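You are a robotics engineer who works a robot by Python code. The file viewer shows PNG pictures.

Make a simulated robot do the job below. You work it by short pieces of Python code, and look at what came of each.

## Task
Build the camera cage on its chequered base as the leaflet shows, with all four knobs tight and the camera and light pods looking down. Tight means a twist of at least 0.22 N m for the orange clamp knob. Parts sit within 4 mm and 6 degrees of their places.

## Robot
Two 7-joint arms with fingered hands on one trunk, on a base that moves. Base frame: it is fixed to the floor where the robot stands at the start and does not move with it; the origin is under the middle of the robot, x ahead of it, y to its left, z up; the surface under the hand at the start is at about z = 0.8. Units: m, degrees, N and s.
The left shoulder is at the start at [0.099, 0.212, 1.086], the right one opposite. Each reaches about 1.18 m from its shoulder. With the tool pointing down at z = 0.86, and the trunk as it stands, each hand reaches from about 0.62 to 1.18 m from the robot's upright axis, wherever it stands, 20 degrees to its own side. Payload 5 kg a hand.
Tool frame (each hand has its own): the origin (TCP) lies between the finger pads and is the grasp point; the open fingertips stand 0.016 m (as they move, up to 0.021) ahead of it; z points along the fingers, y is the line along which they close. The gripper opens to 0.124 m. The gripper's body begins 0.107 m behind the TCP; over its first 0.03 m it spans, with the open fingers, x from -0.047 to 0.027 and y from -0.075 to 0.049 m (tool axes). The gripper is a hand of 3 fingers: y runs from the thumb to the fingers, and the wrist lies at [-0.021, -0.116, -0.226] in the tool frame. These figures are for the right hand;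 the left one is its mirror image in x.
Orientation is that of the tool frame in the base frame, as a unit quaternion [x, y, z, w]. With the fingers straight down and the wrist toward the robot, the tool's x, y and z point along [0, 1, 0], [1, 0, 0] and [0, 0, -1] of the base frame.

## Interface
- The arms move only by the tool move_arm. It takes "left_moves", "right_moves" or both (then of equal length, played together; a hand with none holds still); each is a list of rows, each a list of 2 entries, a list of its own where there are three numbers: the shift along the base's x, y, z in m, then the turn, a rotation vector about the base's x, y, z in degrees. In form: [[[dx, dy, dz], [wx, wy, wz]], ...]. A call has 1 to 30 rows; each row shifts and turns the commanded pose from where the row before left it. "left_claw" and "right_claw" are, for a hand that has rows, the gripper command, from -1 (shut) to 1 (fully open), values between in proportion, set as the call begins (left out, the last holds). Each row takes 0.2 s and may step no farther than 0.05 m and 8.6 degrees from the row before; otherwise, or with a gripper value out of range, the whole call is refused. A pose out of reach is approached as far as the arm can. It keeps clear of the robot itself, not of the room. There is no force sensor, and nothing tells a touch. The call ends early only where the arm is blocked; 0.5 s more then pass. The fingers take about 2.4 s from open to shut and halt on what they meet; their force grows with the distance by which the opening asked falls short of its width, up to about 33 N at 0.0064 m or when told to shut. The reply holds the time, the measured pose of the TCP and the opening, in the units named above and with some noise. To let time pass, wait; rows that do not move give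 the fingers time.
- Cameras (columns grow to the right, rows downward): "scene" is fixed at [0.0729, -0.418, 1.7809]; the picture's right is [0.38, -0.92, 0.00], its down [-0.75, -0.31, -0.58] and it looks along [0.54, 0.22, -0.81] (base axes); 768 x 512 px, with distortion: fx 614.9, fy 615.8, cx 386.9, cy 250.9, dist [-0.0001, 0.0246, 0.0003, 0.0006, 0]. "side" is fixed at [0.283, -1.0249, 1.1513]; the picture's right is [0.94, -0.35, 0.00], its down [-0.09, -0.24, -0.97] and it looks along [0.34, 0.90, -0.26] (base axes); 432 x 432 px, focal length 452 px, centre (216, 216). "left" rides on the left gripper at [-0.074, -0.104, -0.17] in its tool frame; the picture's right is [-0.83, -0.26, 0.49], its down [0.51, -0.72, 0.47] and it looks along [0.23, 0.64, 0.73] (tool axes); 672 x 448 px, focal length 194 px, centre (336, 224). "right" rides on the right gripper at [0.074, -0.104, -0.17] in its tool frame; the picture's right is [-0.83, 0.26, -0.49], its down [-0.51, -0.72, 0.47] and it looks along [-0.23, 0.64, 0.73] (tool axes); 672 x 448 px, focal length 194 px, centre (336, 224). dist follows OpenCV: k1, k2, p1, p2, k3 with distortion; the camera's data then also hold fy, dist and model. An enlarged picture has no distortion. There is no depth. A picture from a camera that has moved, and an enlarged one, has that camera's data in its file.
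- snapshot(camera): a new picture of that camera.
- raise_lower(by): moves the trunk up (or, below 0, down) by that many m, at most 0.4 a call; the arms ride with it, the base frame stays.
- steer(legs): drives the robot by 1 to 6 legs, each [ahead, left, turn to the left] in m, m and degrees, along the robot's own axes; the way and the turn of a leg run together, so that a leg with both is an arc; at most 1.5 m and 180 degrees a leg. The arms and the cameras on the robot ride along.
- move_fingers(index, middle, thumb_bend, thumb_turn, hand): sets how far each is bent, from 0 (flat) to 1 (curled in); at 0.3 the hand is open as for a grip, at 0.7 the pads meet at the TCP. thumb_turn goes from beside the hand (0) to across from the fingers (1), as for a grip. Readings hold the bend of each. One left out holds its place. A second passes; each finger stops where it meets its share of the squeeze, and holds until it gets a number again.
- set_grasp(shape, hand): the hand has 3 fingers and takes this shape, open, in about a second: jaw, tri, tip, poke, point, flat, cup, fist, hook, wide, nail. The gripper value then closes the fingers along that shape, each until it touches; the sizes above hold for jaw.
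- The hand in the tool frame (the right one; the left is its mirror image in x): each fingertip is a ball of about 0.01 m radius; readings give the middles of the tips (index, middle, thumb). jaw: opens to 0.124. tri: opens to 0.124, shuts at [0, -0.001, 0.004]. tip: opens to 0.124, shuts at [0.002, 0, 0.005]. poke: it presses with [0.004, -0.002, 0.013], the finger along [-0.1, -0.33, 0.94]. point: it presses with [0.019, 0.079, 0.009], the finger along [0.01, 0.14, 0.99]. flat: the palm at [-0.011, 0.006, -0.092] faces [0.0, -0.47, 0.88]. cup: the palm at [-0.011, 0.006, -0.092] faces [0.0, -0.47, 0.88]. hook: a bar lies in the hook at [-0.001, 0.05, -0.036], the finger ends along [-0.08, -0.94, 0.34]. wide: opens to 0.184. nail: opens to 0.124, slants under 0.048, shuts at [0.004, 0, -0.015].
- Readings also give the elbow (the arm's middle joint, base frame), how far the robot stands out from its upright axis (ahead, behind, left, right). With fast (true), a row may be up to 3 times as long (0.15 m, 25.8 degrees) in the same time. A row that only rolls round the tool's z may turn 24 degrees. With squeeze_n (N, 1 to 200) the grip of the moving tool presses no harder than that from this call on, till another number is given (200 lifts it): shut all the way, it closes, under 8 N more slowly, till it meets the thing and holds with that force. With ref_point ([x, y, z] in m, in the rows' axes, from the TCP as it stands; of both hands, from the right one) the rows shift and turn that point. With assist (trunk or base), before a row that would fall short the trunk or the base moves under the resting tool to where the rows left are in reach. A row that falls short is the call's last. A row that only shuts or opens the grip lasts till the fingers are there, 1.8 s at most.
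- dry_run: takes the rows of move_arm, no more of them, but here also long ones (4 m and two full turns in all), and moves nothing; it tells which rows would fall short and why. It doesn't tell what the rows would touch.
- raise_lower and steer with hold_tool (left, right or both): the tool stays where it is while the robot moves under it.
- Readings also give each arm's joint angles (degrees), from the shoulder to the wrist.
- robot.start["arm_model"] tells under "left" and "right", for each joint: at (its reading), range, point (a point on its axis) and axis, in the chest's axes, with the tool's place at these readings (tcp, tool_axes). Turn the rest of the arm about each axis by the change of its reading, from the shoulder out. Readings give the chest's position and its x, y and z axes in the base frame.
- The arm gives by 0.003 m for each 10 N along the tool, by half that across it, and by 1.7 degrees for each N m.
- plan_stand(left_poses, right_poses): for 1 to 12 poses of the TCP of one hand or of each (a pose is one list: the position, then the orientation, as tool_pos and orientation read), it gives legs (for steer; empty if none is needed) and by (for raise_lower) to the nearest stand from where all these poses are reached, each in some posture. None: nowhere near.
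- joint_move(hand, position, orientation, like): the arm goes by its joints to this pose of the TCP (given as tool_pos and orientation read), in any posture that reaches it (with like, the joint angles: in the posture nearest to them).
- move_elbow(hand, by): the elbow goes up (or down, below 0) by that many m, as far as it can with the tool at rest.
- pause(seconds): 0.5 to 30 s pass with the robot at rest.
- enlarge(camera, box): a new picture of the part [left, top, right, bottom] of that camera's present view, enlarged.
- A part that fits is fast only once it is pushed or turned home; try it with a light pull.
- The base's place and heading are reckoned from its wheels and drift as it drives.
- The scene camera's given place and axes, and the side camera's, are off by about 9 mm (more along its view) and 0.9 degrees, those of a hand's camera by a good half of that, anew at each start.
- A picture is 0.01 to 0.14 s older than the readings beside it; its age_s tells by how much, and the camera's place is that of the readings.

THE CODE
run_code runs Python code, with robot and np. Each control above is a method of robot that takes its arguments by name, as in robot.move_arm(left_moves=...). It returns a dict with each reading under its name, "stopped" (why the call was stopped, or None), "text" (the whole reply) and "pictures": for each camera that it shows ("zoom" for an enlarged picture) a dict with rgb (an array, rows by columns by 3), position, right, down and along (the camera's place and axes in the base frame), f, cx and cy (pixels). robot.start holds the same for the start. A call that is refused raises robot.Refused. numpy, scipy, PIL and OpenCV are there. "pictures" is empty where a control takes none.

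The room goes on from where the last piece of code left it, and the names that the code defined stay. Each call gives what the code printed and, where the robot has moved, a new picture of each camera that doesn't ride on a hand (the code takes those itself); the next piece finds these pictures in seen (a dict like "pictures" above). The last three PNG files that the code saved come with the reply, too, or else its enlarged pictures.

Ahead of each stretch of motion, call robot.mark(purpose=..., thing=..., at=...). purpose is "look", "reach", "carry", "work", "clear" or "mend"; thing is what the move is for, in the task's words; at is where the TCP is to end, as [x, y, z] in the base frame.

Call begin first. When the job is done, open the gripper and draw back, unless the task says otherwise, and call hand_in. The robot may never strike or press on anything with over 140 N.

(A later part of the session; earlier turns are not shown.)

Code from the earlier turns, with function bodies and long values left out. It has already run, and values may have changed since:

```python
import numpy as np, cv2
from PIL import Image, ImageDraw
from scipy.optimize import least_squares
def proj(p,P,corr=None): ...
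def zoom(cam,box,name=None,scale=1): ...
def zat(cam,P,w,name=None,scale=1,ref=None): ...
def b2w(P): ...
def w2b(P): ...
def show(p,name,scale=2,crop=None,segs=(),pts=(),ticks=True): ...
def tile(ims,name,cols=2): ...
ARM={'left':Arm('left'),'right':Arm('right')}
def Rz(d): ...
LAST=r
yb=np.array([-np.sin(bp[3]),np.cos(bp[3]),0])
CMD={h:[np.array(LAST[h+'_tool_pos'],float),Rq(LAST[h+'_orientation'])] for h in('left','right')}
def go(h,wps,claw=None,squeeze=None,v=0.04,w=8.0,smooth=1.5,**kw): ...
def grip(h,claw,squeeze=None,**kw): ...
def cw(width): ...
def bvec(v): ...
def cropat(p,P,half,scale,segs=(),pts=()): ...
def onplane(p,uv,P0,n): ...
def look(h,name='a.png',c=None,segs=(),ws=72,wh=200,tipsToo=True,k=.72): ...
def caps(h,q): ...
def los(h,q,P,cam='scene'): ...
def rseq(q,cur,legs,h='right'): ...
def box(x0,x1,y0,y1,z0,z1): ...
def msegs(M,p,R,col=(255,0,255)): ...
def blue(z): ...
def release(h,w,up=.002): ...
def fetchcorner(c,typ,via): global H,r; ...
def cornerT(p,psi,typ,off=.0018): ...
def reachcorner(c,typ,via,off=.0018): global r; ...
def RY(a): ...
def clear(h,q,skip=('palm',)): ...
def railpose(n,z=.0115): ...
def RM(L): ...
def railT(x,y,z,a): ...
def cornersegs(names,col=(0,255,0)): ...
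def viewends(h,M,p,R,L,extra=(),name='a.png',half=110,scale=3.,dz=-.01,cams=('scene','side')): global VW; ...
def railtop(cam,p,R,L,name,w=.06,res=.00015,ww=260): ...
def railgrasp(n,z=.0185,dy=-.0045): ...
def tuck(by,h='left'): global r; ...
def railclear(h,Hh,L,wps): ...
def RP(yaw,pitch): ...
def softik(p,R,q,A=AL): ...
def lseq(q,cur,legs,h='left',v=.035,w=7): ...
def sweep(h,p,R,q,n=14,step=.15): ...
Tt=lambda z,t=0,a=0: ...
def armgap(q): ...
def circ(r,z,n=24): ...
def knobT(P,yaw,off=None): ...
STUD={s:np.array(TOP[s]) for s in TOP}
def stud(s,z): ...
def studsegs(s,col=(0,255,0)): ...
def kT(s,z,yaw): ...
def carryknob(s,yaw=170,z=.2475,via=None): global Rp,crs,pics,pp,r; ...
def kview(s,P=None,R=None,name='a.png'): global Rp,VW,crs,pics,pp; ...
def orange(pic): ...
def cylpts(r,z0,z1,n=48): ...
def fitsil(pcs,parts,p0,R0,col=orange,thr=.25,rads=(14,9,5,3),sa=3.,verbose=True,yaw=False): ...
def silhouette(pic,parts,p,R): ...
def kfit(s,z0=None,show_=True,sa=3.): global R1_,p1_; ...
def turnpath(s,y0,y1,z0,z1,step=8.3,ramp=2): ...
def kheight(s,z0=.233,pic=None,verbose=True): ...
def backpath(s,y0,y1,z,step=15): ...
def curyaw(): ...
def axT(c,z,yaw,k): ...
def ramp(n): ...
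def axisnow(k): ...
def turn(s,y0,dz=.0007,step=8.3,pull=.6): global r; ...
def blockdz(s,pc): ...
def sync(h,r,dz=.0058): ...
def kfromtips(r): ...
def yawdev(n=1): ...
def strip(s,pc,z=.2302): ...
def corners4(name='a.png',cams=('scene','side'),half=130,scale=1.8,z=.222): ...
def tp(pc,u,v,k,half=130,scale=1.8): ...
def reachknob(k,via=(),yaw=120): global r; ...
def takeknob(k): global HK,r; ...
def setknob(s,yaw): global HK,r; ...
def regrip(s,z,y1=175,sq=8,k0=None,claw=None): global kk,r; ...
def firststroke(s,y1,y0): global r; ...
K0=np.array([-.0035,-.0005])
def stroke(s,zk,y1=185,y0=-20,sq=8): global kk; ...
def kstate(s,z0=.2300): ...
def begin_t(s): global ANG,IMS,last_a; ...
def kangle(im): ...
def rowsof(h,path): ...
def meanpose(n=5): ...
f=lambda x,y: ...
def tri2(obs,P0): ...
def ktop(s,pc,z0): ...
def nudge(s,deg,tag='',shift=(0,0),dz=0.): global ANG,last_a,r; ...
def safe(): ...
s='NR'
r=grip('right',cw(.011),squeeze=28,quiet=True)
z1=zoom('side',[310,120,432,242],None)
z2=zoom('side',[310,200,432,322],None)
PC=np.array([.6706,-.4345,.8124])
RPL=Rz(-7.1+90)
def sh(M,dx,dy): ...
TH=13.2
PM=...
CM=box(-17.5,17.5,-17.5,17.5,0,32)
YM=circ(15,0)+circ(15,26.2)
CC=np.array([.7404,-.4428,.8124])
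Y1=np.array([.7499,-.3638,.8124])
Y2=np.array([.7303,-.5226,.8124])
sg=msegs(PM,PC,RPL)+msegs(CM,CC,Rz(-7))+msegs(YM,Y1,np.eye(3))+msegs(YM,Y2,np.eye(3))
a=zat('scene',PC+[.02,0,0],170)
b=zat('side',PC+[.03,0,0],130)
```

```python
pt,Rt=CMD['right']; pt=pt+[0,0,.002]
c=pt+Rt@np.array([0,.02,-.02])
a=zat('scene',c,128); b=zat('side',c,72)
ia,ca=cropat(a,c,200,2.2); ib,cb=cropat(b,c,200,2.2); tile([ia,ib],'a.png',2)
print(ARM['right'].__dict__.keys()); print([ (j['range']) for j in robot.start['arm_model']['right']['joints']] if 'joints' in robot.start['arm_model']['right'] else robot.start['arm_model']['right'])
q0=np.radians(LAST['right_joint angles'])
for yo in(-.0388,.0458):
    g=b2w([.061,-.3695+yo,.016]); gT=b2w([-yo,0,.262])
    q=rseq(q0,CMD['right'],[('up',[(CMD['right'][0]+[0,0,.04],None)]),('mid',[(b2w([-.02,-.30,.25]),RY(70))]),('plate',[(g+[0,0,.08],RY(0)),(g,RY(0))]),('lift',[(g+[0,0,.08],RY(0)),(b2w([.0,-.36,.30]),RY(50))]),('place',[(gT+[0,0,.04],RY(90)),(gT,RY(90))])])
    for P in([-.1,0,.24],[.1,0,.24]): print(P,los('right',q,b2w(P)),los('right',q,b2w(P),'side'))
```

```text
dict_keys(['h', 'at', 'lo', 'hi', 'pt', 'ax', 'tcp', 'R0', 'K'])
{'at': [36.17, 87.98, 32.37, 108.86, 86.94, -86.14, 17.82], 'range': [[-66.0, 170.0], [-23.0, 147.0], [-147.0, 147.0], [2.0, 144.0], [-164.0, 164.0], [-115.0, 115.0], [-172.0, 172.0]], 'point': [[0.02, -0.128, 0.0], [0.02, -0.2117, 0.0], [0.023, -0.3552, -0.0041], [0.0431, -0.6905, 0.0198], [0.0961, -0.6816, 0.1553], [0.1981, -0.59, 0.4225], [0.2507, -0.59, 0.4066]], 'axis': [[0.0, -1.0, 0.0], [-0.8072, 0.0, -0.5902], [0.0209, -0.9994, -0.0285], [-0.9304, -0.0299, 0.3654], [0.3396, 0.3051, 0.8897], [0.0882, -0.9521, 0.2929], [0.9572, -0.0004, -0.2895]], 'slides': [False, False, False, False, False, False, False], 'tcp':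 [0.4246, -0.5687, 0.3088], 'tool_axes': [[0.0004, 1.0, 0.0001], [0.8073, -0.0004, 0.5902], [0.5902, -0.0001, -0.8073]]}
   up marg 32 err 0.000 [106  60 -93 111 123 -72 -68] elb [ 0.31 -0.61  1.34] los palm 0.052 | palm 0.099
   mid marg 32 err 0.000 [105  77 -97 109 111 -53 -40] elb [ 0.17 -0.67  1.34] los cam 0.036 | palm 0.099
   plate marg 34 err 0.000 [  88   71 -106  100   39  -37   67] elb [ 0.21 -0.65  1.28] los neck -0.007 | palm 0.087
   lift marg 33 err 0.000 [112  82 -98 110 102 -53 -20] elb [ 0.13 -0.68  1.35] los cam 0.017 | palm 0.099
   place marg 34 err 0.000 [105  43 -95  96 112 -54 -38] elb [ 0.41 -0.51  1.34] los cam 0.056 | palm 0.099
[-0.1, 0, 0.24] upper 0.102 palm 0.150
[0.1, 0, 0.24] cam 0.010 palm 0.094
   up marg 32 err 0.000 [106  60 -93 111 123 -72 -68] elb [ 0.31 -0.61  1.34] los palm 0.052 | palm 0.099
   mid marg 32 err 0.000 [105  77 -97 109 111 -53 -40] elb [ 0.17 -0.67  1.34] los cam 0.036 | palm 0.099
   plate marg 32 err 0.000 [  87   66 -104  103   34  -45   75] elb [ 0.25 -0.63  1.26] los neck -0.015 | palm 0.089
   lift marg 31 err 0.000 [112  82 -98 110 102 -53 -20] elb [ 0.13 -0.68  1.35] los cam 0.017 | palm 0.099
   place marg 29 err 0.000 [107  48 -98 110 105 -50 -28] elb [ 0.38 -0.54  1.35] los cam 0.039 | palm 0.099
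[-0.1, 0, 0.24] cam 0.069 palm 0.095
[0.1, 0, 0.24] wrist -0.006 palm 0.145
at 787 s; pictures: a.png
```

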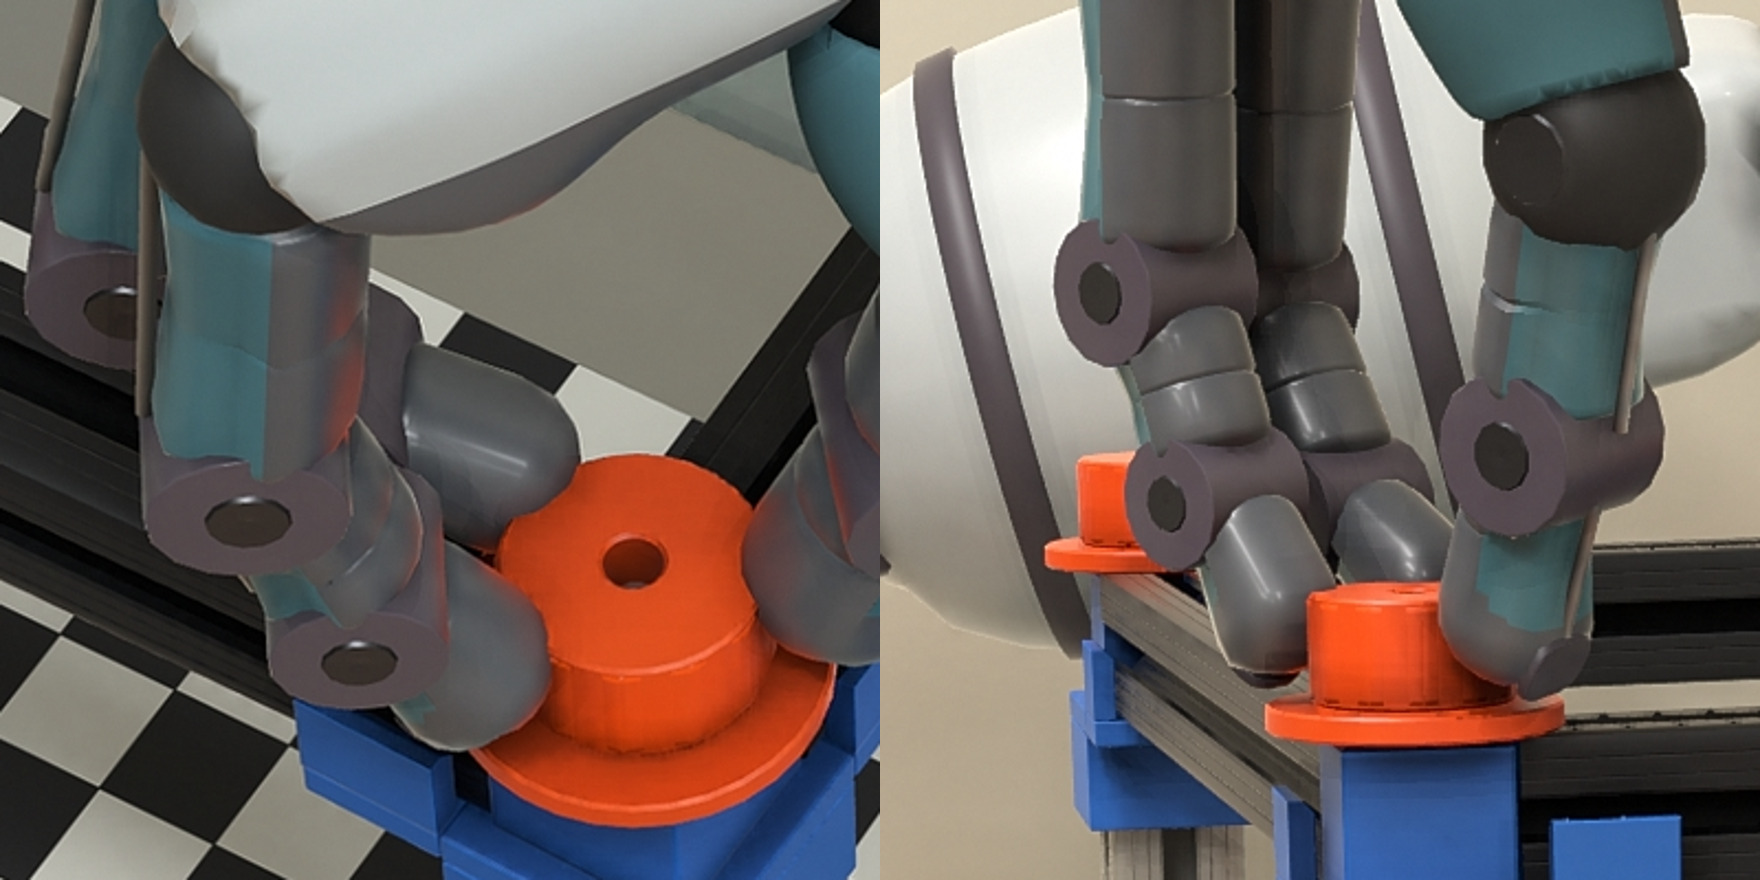

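```python
f=lambda x,y:np.array([(x+.5)/2.2-.5+ca[0],(y+.5)/2.2-.5+ca[1]]); g=lambda x,y:np.array([(x-880+.5)/2.2-.5+cb[0],(y+.5)/2.2-.5+cb[1]])
pt=CMD['right'][0]
for n,A_,B_ in(('dip cap',(360,663),(1165,503)),('pip cap',(248,521),(1100,293)),('knob top',(635,560),(1412,590))):
    X,res=tri2([(a,f(*A_)),(b,g(*B_))],c); print(n,np.round(Rt.T@(X-pt)*1000,1),res)
print(LAST['right_fingertips'], np.round(kfromtips(LAST)*1000,1))
# widths along tool x from the side view
def alongx(P,u): 
    so=least_squares(lambda t:proj(b,P+Rt[:,0]*t[0])[0]-u[0],[0.]); return so.x[0]*1000
X,_=tri2([(a,f(360,663)),(b,g(1165,503))],c)
print('index dip length',alongx(X,g(1165+(1310-1212),0)),'middle dip far end',alongx(X,g(1165+(1432-1212),0)))
```

```text
dip cap [ 23.4  28.3 -14.3] [ 0.2 -0.4 -0.6  0.3]
pip cap [ 26.4  37.8 -44.1] [ 0.4 -0.6 -0.9  0.5]
knob top [ 0.8 -0.1 -1.6] [ 0.3 -0.5 -0.7  0.4]
[[0.0089, 0.02, 0.0055], [-0.0162, 0.0177, 0.0028], [-0.0016, -0.0193, 0.0036]] [-2.1  1.8]
index dip length -18.577945081450448 middle dip far end -42.146103417196144
at 787 s; pictures: none, as the robot has not moved
```

```python
TH=14.; 
PM=box(-112.5,112.5,-26,26,0,TH)+sum([sh(circ(4,TH,8),x,y) for x in(-100,100) for y in(-16,16)],[]) if False else None
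def shm(M,dx,dy): return [(a+np.array([dx,dy,0])/1000,b+np.array([dx,dy,0])/1000) for a,b in M]
def poly(P,z): P=[np.array([x,y,z])/1000 for x,y in P]; return [(P[i],P[(i+1)%len(P)]) for i in range(len(P))]
OUT=[(112.5,23),(109.5,26),(-109.5,26),(-112.5,23),(-112.5,-23),(-109.5,-26),(109.5,-26),(112.5,-23)]
PM=poly(OUT,0)+poly(OUT,TH)+sum([shm(circ(4,TH,8),x,y) for x in(-100,100) for y in(-16,16)],[])+shm(circ(10,TH,12),55,0)+shm(circ(10,TH,12),-55,0)+poly([(13,13),(-13,13),(-13,-13),(13,-13)],TH)
PC=np.array([.6706,-.4345,.8116])
RG=RP(0,1.); gP=b2w([.0600,-.3695-.0428,.0138]); p0,R0=CMD['right']
robot.mark(purpose='reach',thing='cream bridge plate',at=gP.tolist())
wps=[(p0+[0,0,.004],R0,.003,3),(p0+[0,0,.04],R0,.02),(b2w([-.05,-.29,.27]),RY(80)),(gP+[0,0,.10],RY(8)),(gP+[0,0,.042],RG,.02)]
rseq(np.radians(LAST['right_joint angles']),CMD['right'],[('k',wps)])
r=go('right',wps,claw=cw(.060),squeeze=8); sync('right',r); print(r['right_fingertips'])
sg=msegs(PM,PC,RPL)
a,b,e=look('right',c=CMD['right'][0]-[0,0,.02],segs=sg,ws=100,wh=260)
```

```text
k marg 32 err 0.000 [  91   74 -104  103   41  -39   64] elb [ 0.19 -0.66  1.29] los neck -0.007 | palm 0.089
right t 793.2 stop None pos_b [ 0.0605 -0.4137  0.0595] dev [ 0.3 -1.4  3.7] [-0.3  0.1 -0.1] w 0.0593 q [91.5, 74.4, -104.3, 103.6, 41.1, -39.9, 63.7] elb_b [-0.387 -0.656  0.477]
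[[0.0094, 0.0399, 0.0046], [-0.0158, 0.0385, 0.0058], [-0.0003, -0.041, 0.0033]]
at 793 s; pictures: scene, side, a.png
```

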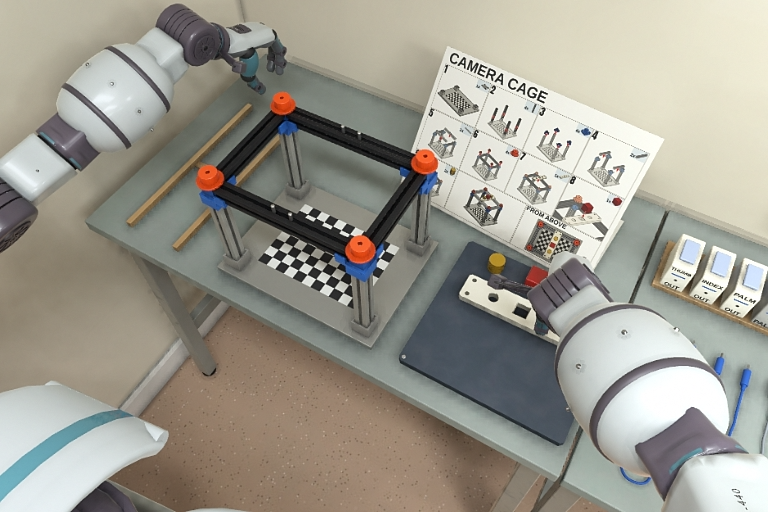

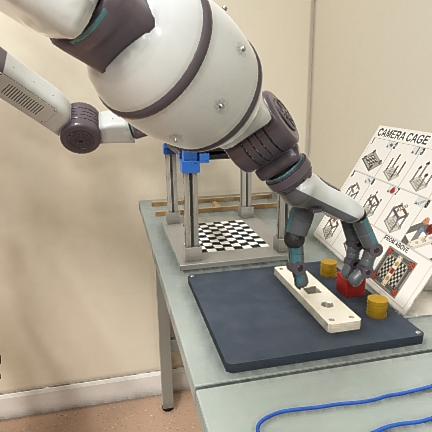

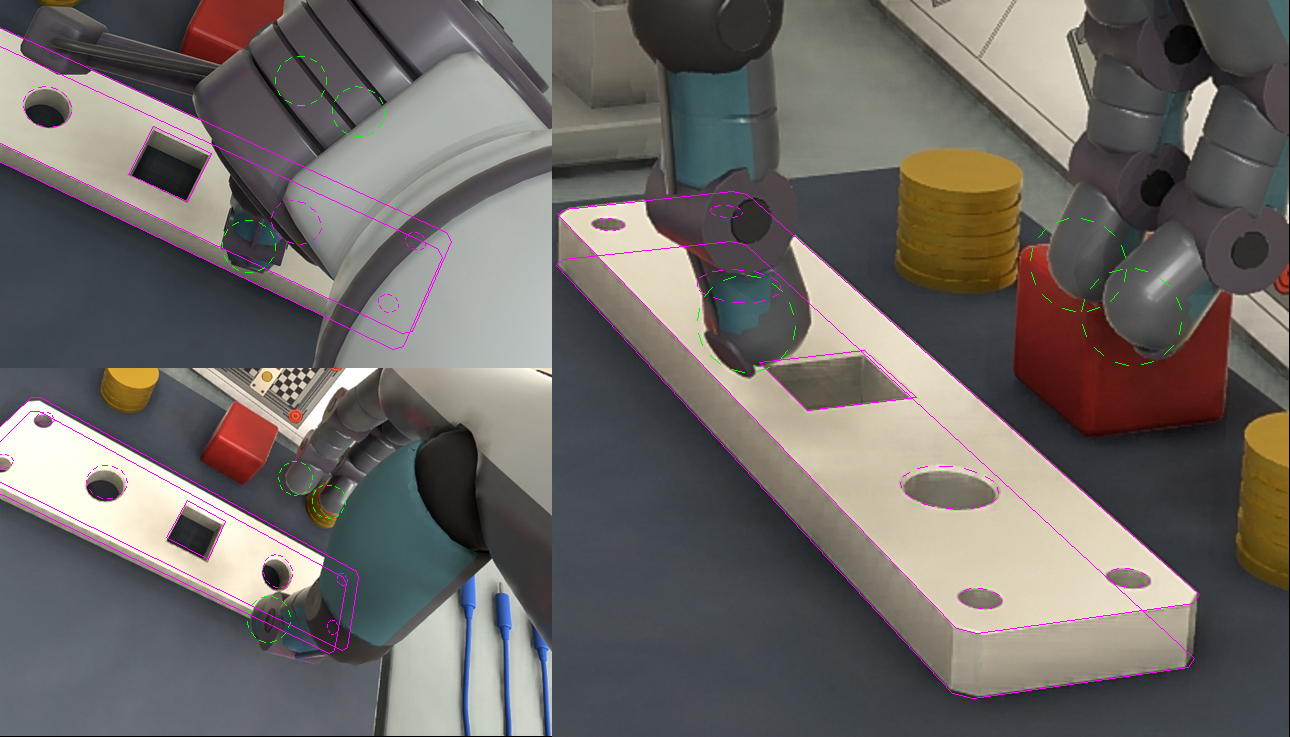

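```python
gP=b2w([.0588,-.3695-.0428,.0134])
r=go('right',[(gP+[0,0,.025],RG,.012),(gP,RG,.007)],smooth=1); print(r['right_fingertips'])
a,b,e=look('right',c=CMD['right'][0]-[0,0,.0],segs=sg,ws=100,wh=260)
```

```text
right t 794.8 stop None pos_b [ 0.0567 -0.4136  0.019 ] dev [-2.2 -1.   5.6] [-0.4  0.1 -0.1] w 0.0593 q [87.2, 72.6, -104.0, 101.1, 36.5, -37.3, 67.5] elb_b [-0.377 -0.65   0.464]
[[0.0094, 0.0399, 0.0046], [-0.0158, 0.0385, 0.0058], [-0.0003, -0.041, 0.0033]]
at 795 s; pictures: scene, side, a.png
```

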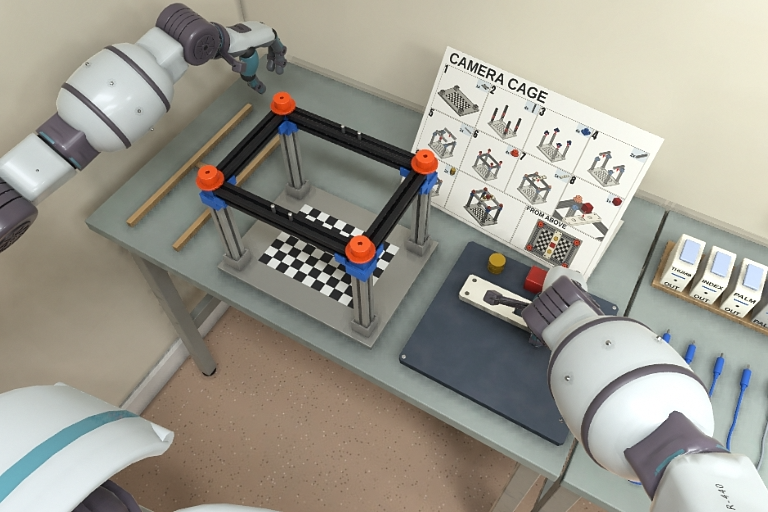

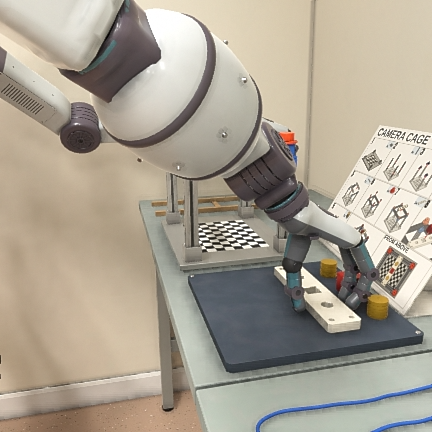

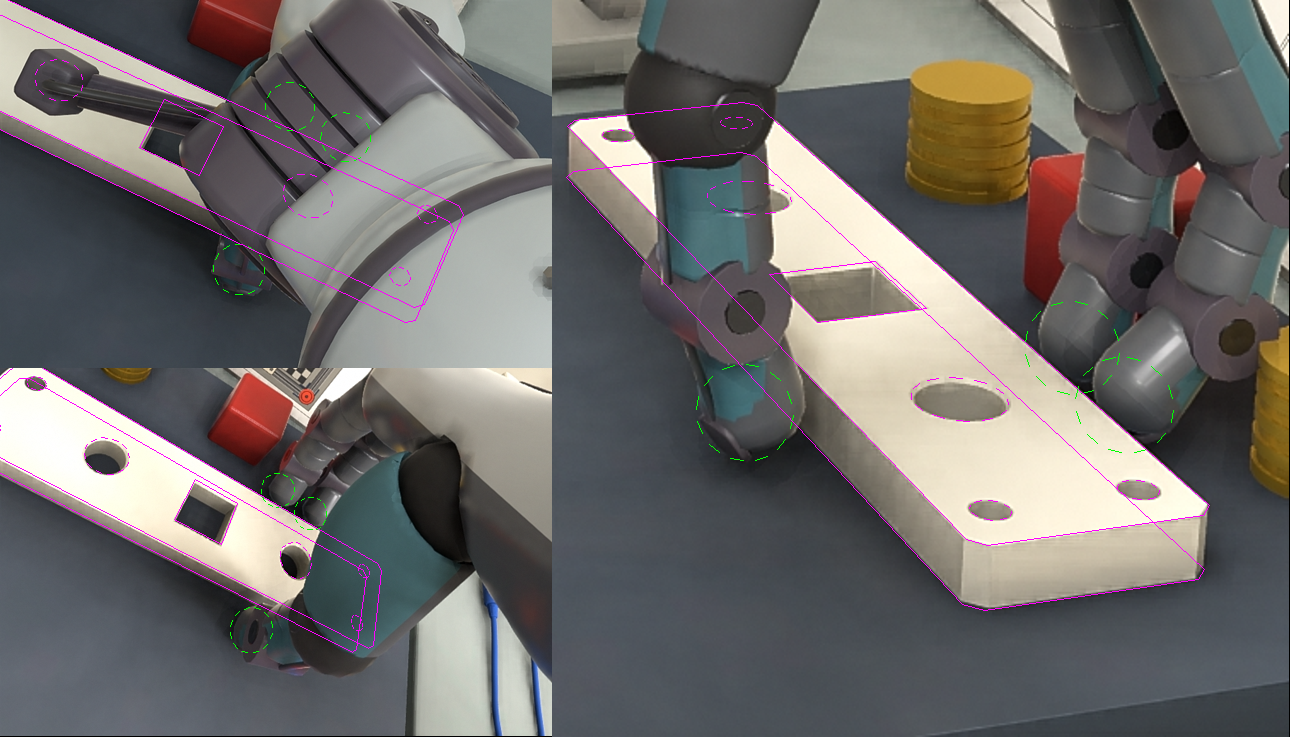

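```python
r=grip('right',cw(.034),squeeze=16); print(r['right_fingertips'])
a,b,e=look('right',c=CMD['right'][0]-[0,0,.0],segs=sg,ws=72,wh=260)
```

```text
right t 796.1 stop None pos_b [ 0.0576 -0.413   0.0245] dev [-1.3 -0.6 11.1] [-0.3  0.1 -0.2] w 0.0381 q [87.6, 72.7, -103.9, 101.3, 37.2, -37.7, 67.1] elb_b [-0.378 -0.65   0.468]
[[0.0076, 0.0265, 0.0046], [-0.0166, 0.0305, 0.0042], [0.0008, -0.0235, 0.0015]]
at 796 s; pictures: scene, side, a.png
```

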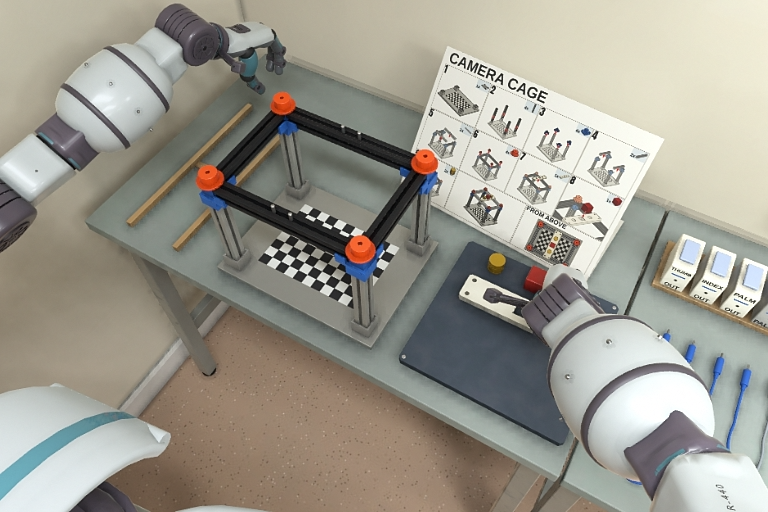

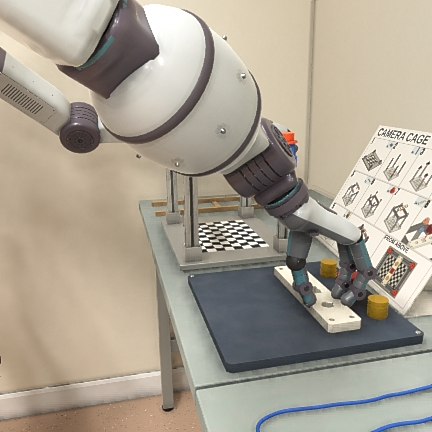

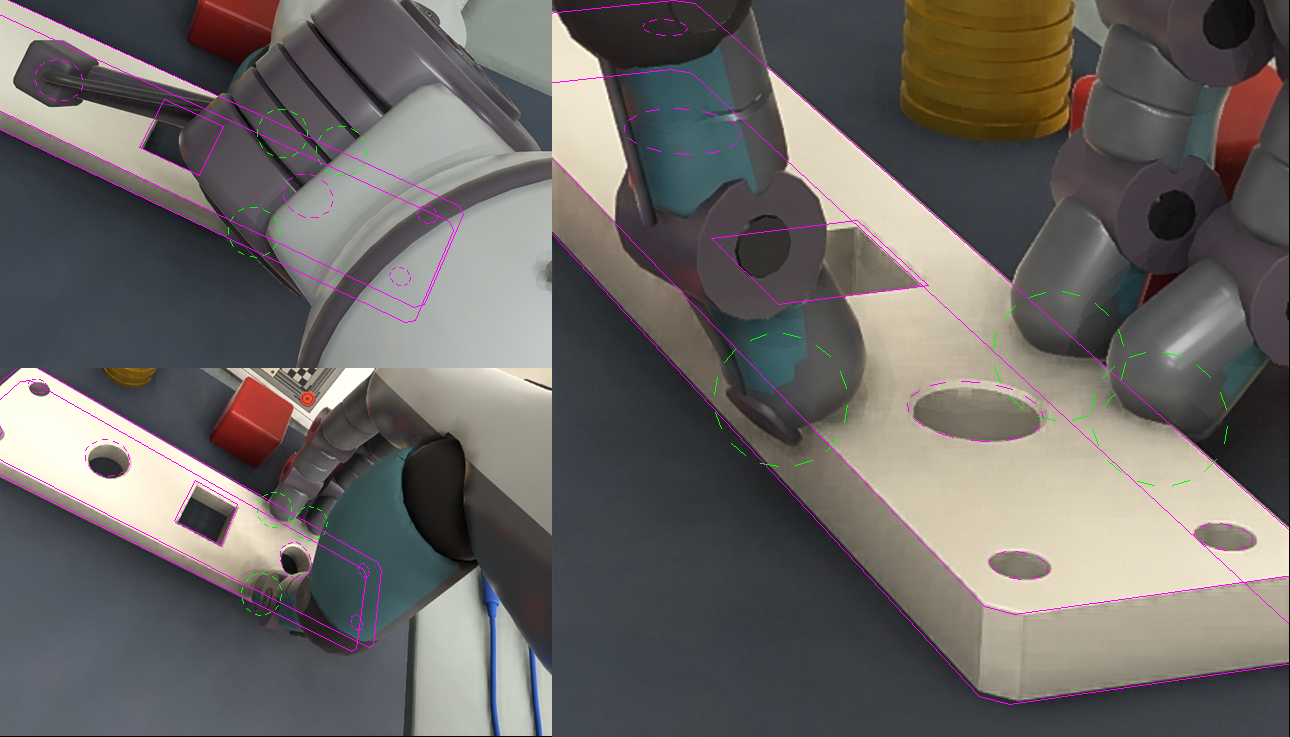

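```python
gP=b2w([.0592,-.3695-.0428,.0089]); p0=CMD['right'][0]
robot.mark(purpose='mend',thing='grip the cream bridge plate lower',at=gP.tolist())
r=go('right',[(p0+[0,0,.001],RG,.002,3),(gP,RG,.003)],claw=cw(.062),squeeze=8,smooth=1); print(r['right_fingertips'])
a,b,e=look('right',c=CMD['right'][0]-[0,0,.0],segs=sg,ws=80,wh=260)
```

```text
right t 798.3 stop None pos_b [ 0.057  -0.4135  0.0183] dev [-2.3 -0.9  9.4] [-0.4  0.2 -0.1] w 0.0627 q [87.1, 72.4, -103.9, 100.8, 36.8, -37.2, 67.4] elb_b [-0.377 -0.648  0.461]
[[0.0083, 0.0408, 0.0047], [-0.015, 0.0413, 0.0051], [-0.0002, -0.0415, 0.004]]
at 798 s; pictures: scene, side, a.png
```

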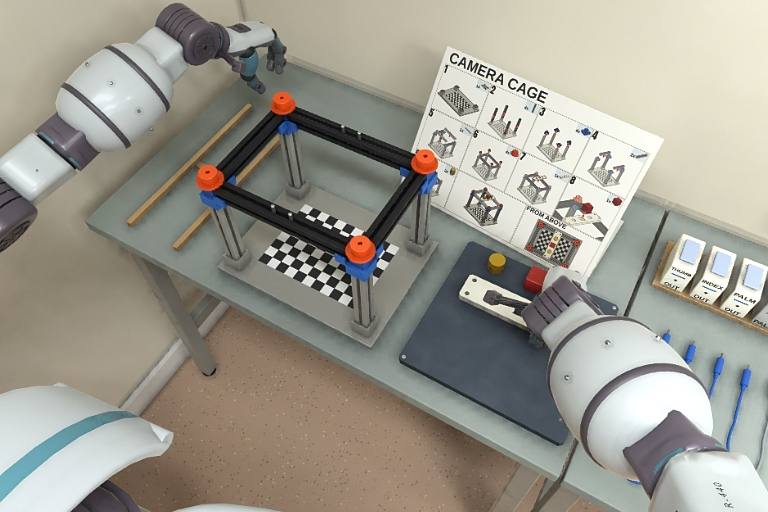

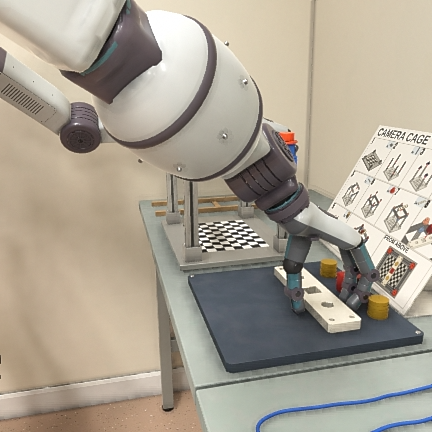

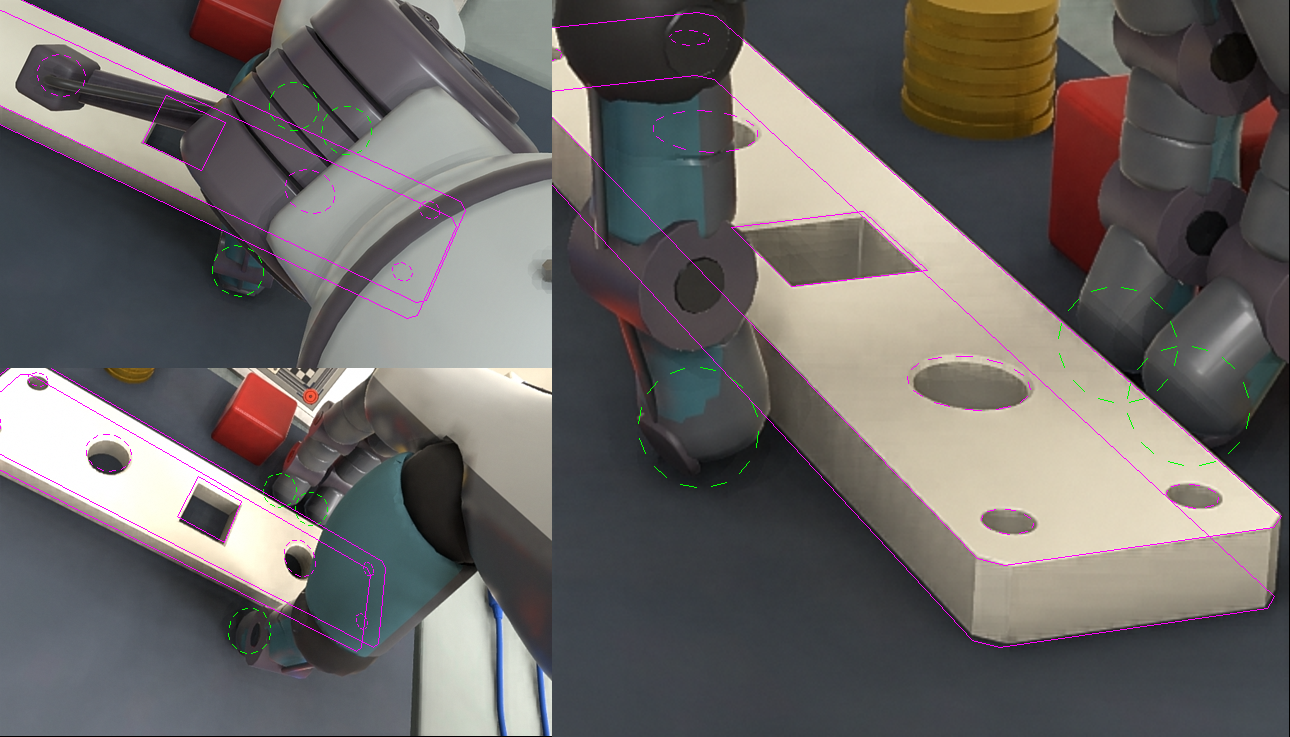

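```python
pt,Rt=CMD['right']
cf=pt+Rt@np.array([-.004,.048,-.008]); ct=pt+Rt@np.array([0,-.04,-.004])
A_=zat('side',cf,48); B_=zat('side',ct,48); C_=zat('right',cf,90); D_=zat('right',ct,90); E_=zat('scene',ct,64)
tile([Image.fromarray(A_['rgb']).resize((900,900),Image.BICUBIC),Image.fromarray(B_['rgb']).resize((900,900),Image.BICUBIC)],'a.png',2)
tile([Image.fromarray(x['rgb']).resize((900,600),Image.BICUBIC) for x in(C_,D_,E_)],'b.png',2)
```

```text
at 798 s; pictures: a.png, b.png
```

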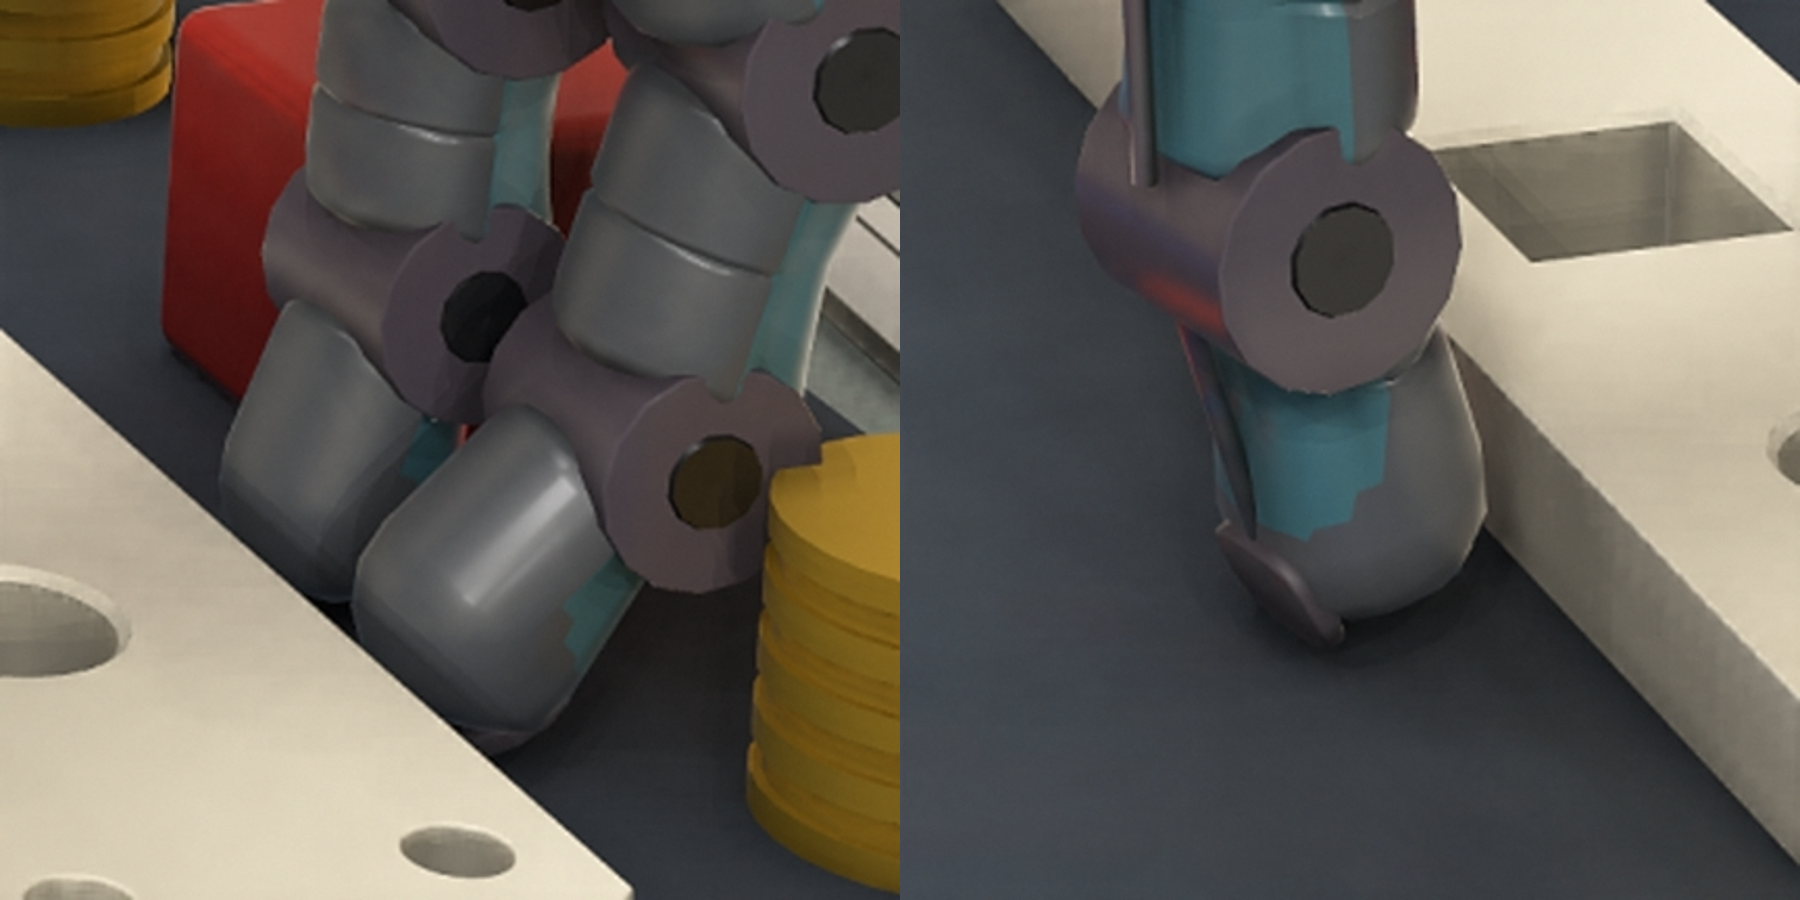

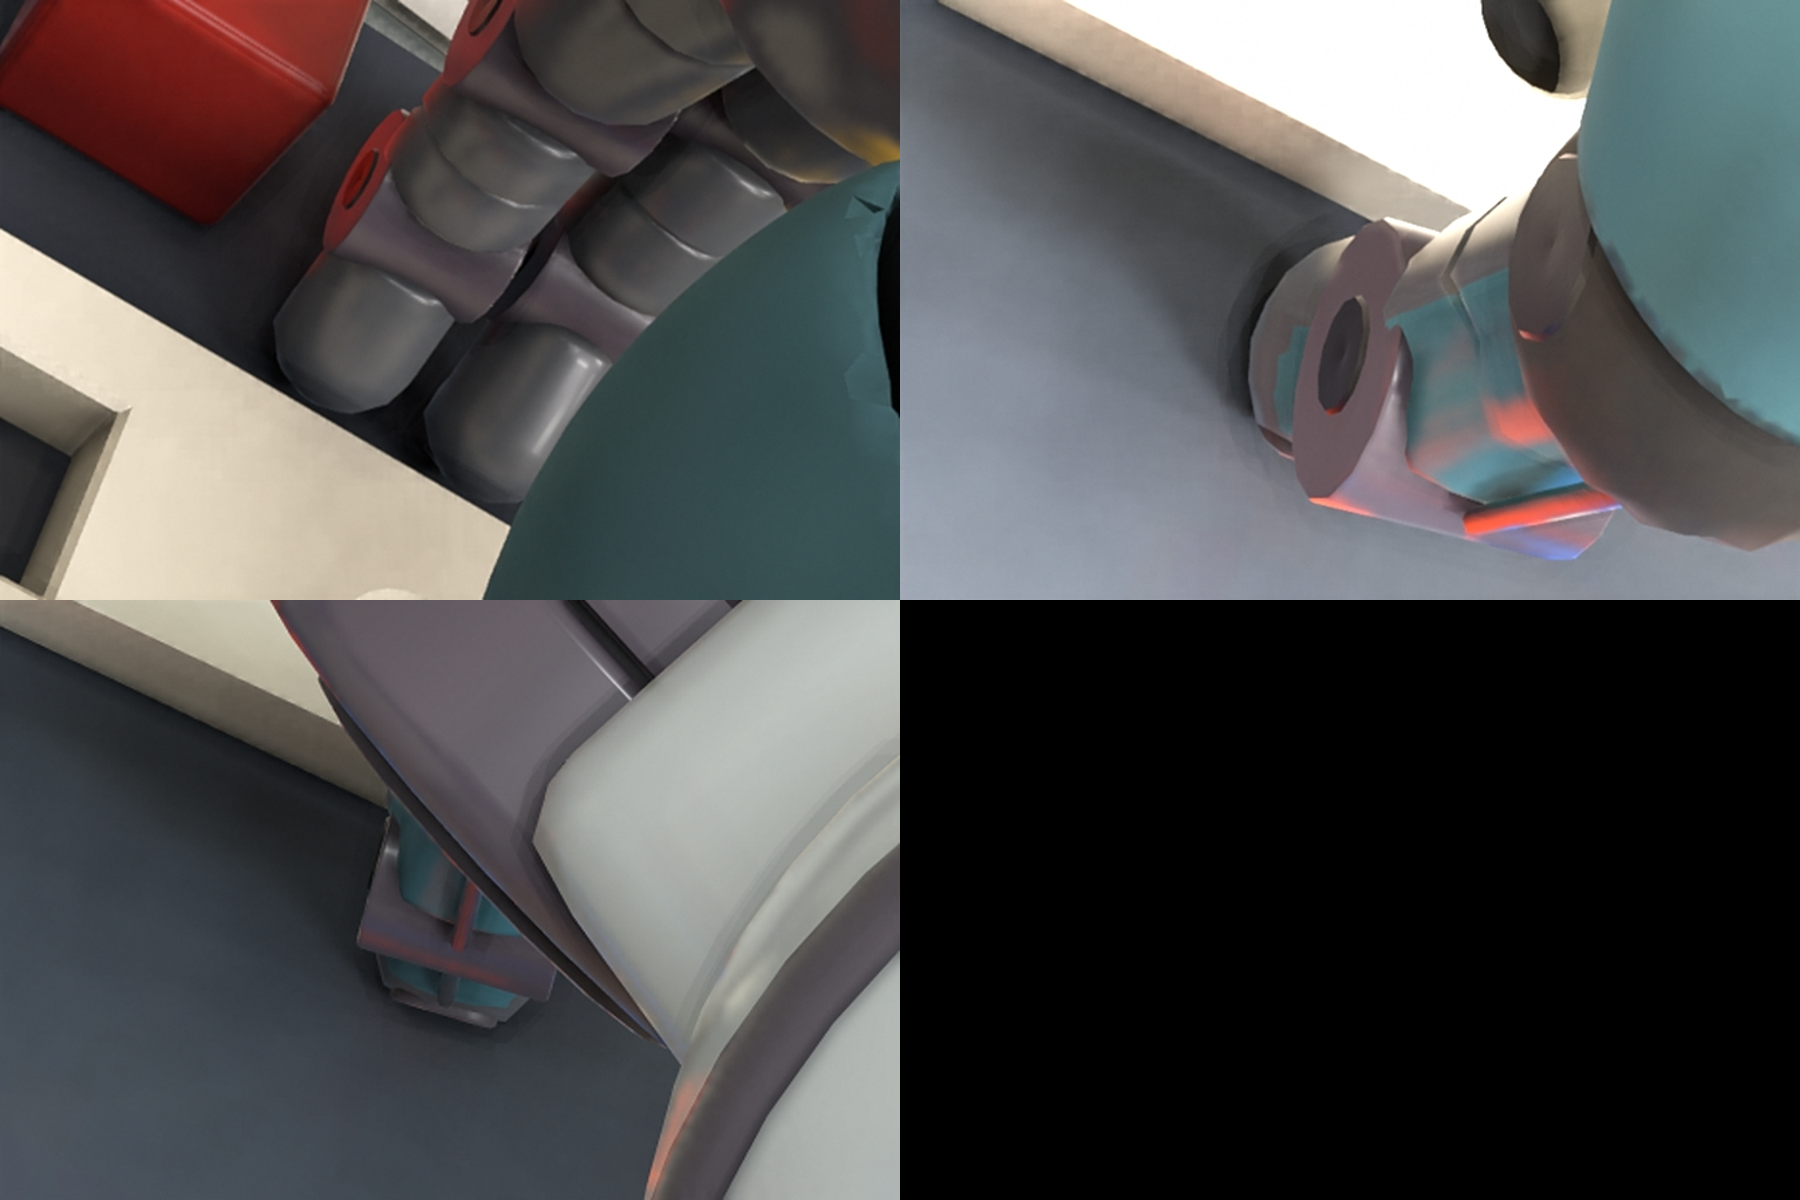

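```python
k_=900/432
def at(pc,x,y,yb_): return w2b(onplane(pc,np.array([(x+.5)/k_-.5,(y+.5)/k_-.5]),b2w([0,yb_,0]),yb))
y0=-.4123
print('CMD',w2b(CMD['right'][0]))
for n,pc,x,y,yy in(('mid dip cap',A_,715,483,y0-.022),('idx dip cap',A_,485,317,y0+.001),('mid pip cap',A_,860,80,y0-.025),('mid nail',A_,495,750,y0-.021),('mid innermost',A_,355,590,y0-.0155),('idx innermost',A_,221,480,y0+.0085),
                   ('th cap',B_,1342-900,260,y0-.011),('th nail',B_,1335-900,645,y0-.005),('th innermost',B_,1486-900,505,y0)):
    print(n,np.round(at(pc,x,y,yy)*1000,1))
# hand camera: gap between the fingers' outline and the plate's edge
sgs=msegs(PM,PC,RPL)+msegs(YM,Y2,np.eye(3))+msegs(CM,CC,Rz(-7))
tile([show(A_,None,k_,segs=sgs),show(B_,None,k_,segs=sgs)],'a.png',2)
print(LAST['right_bend'],LAST['right_fingertips'])
```

```text
CMD [ 0.0592 -0.4123  0.0089]
mid dip cap [ 120.  -434.3   22.3]
idx dip cap [ 111.6 -411.3   28. ]
mid pip cap [ 128.4 -437.3   58.5]
mid nail [ 102.1 -433.3   -0.2]
mid innermost [  91.5 -427.8   13.1]
idx innermost [  92.1 -403.8   11.9]
th cap [  12.1 -423.3   36.1]
th nail [  15.4 -417.3   -1.8]
th innermost [  30.7 -412.3    6.4]
[0.5, 0.5, 0.51, 1.0] [[0.0083, 0.0408, 0.0047], [-0.015, 0.0413, 0.0051], [-0.0002, -0.0415, 0.004]]
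at 798 s; pictures: a.png
```

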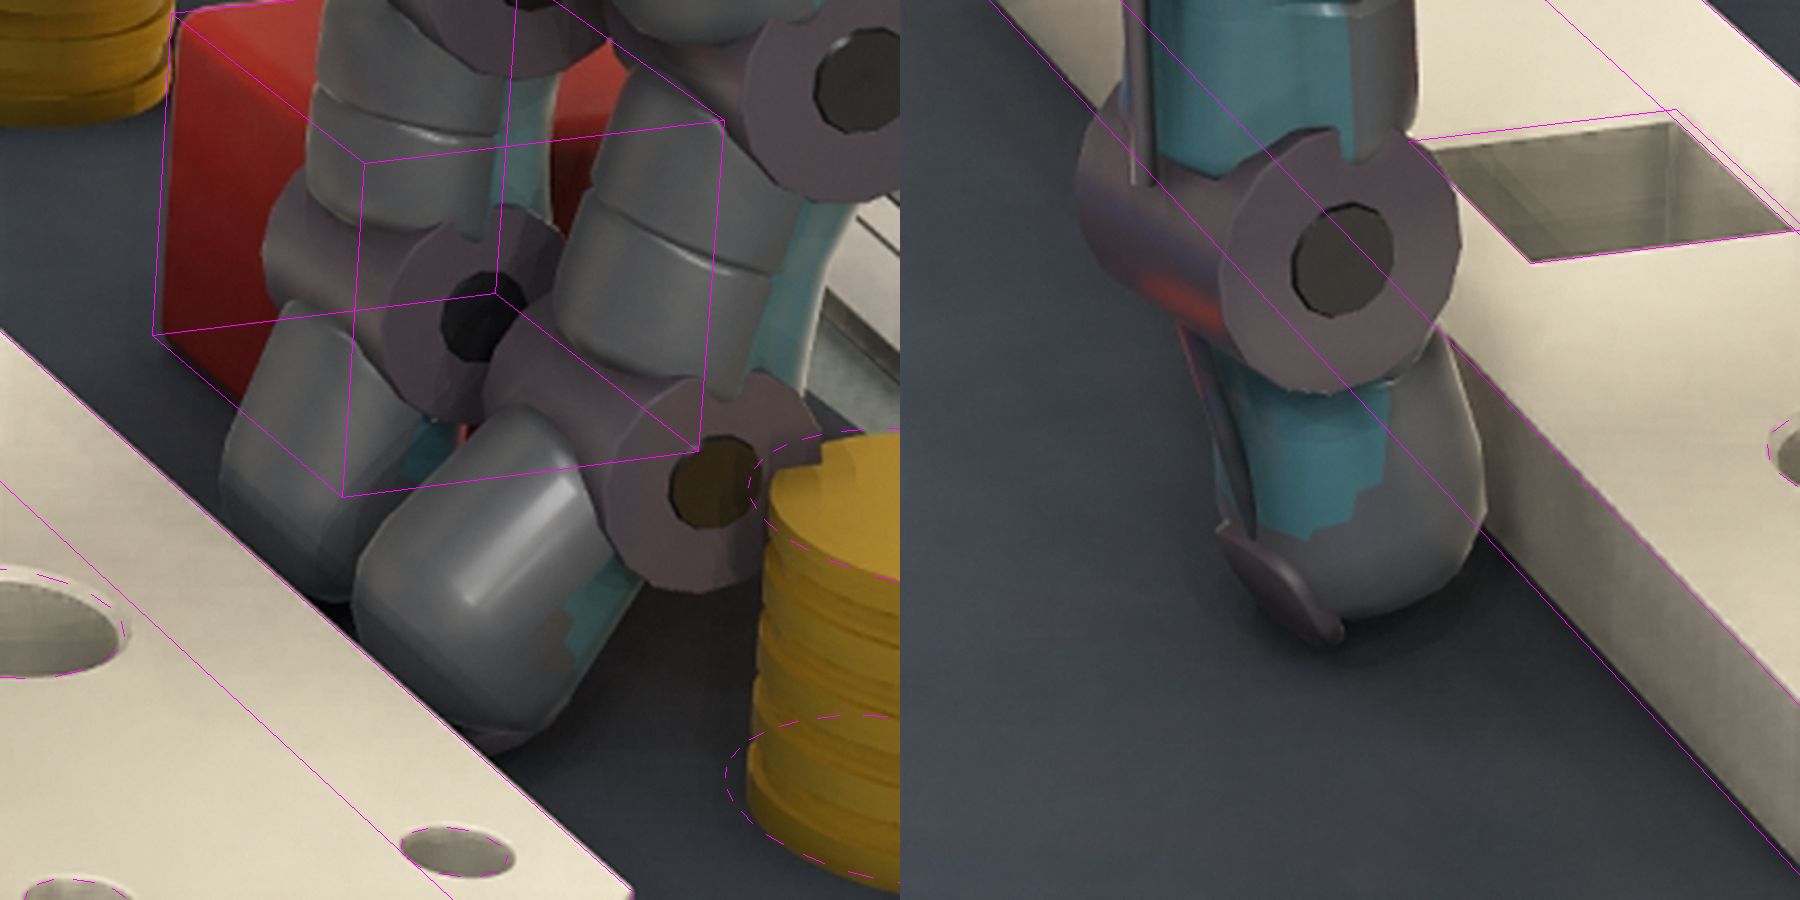

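```python
ke=900/768; fe=lambda x,y:np.array([(x+.5)/ke-.5,(y-600+.5)/ke-.5]); fb=lambda x,y:np.array([(x-900+.5)/k_-.5,(y+.5)/k_-.5])
for n,(x,y),zz in(('dip +y end',(360,938),.036),('dip -y end',(550,992),.036),('nail +y',(393,995),.006),('nail -y',(496,1022),.006)):
    print(n,np.round(w2b(onplane(E_,fe(x,y),b2w([0,0,zz]),np.array([0,0,1.])))*1000,1))
X,res=tri2([(E_,fe(550,990)),(B_,fb(1226,240))],ct); print('dip rim',np.round(w2b(X)*1000,1),res)
X,res=tri2([(E_,fe(496,1022)),(B_,fb(1290,575))],ct); print('nail corner',np.round(w2b(X)*1000,1),res)
# the pods and cube
a=zat('scene',Y2,128); tile([show(E_,None,2,crop=(250,150,550,450)),show(zat('side',Y2+[0,0,.015],56),None,600/432,segs=sgs)],'a.png',2)
e=robot.snapshot(camera='right')['pictures']['right']; show(e,'b.png',2.5,segs=sgs)
```

```text
dip +y end [  -4.2 -404.3   36. ]
dip -y end [   0.4 -426.7   36. ]
nail +y [   7.5 -410.     6. ]
nail -y [  10.4 -422.3    6. ]
dip rim [  -0.7 -426.7   40.2] [ 3.7 -5.8 -7.1  4.2]
nail corner [   9.1 -422.3    8. ] [-0.4  0.7  0.8 -0.5]
Traceback (most recent call last):
  File "code238", line 8, in <module>
    e=robot.snapshot(camera='right')['pictures']['right']; show(e,'b.png',2.5,segs=sgs)
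                                                           ~~~~^^^^^^^^^^^^^^^^^^^^^^^^
  File "code9", line 23, in show
    d.line([f(proj(p,sg[0])),f(proj(p,sg[1]))],fill=col,width=1)
              ~~~~^^^^^^^^^
KeyError: 'cam'
at 798 s; pictures: a.png
```

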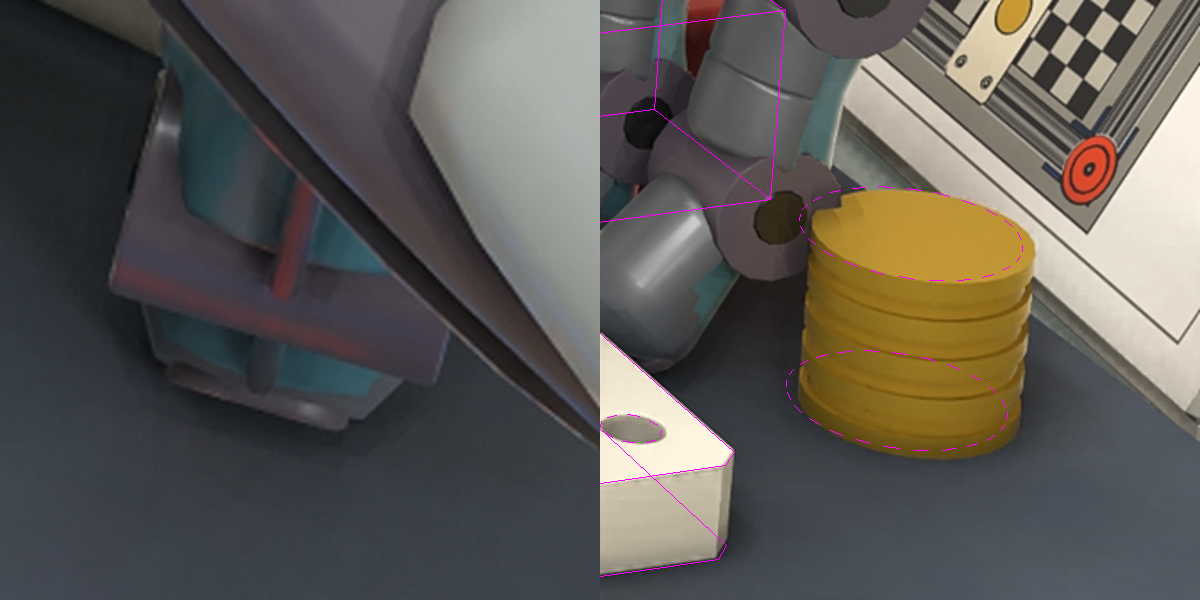

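```python
RG=RP(0,0.); gP=b2w([.0595,-.4083,.0092]); p0=CMD['right'][0]
robot.mark(purpose='mend',thing='grip the cream bridge plate lower, clear of the pod',at=gP.tolist())
r=go('right',[(p0+bvec([0,.001,.004]),None,.004),(gP+[0,0,.0035],RG,.004),(gP,RG,.003)],claw=cw(.057),squeeze=8,smooth=.8); print(r['right_fingertips'])
pt,Rt=CMD['right']; cf=pt+Rt@np.array([-.004,.048,-.008]); ct=pt+Rt@np.array([0,-.04,-.004])
A_=zat('side',cf,48); B_=zat('side',ct,48); tile([show(A_,None,k_,segs=sgs),show(B_,None,k_,segs=sgs)],'a.png',2)
```

```text
right t 799.6 stop None pos_b [ 0.0576 -0.4101  0.0167] dev [-2.1 -1.6  7.5] [-0.2 -0.2 -0.1] w 0.0558 q [87.1, 72.0, -103.8, 100.5, 38.0, -37.5, 66.7] elb_b [-0.376 -0.646  0.463]
[[0.0077, 0.0383, 0.0056], [-0.0157, 0.0382, 0.0048], [0.0004, -0.0405, 0.0044]]
at 800 s; pictures: scene, side, a.png
```

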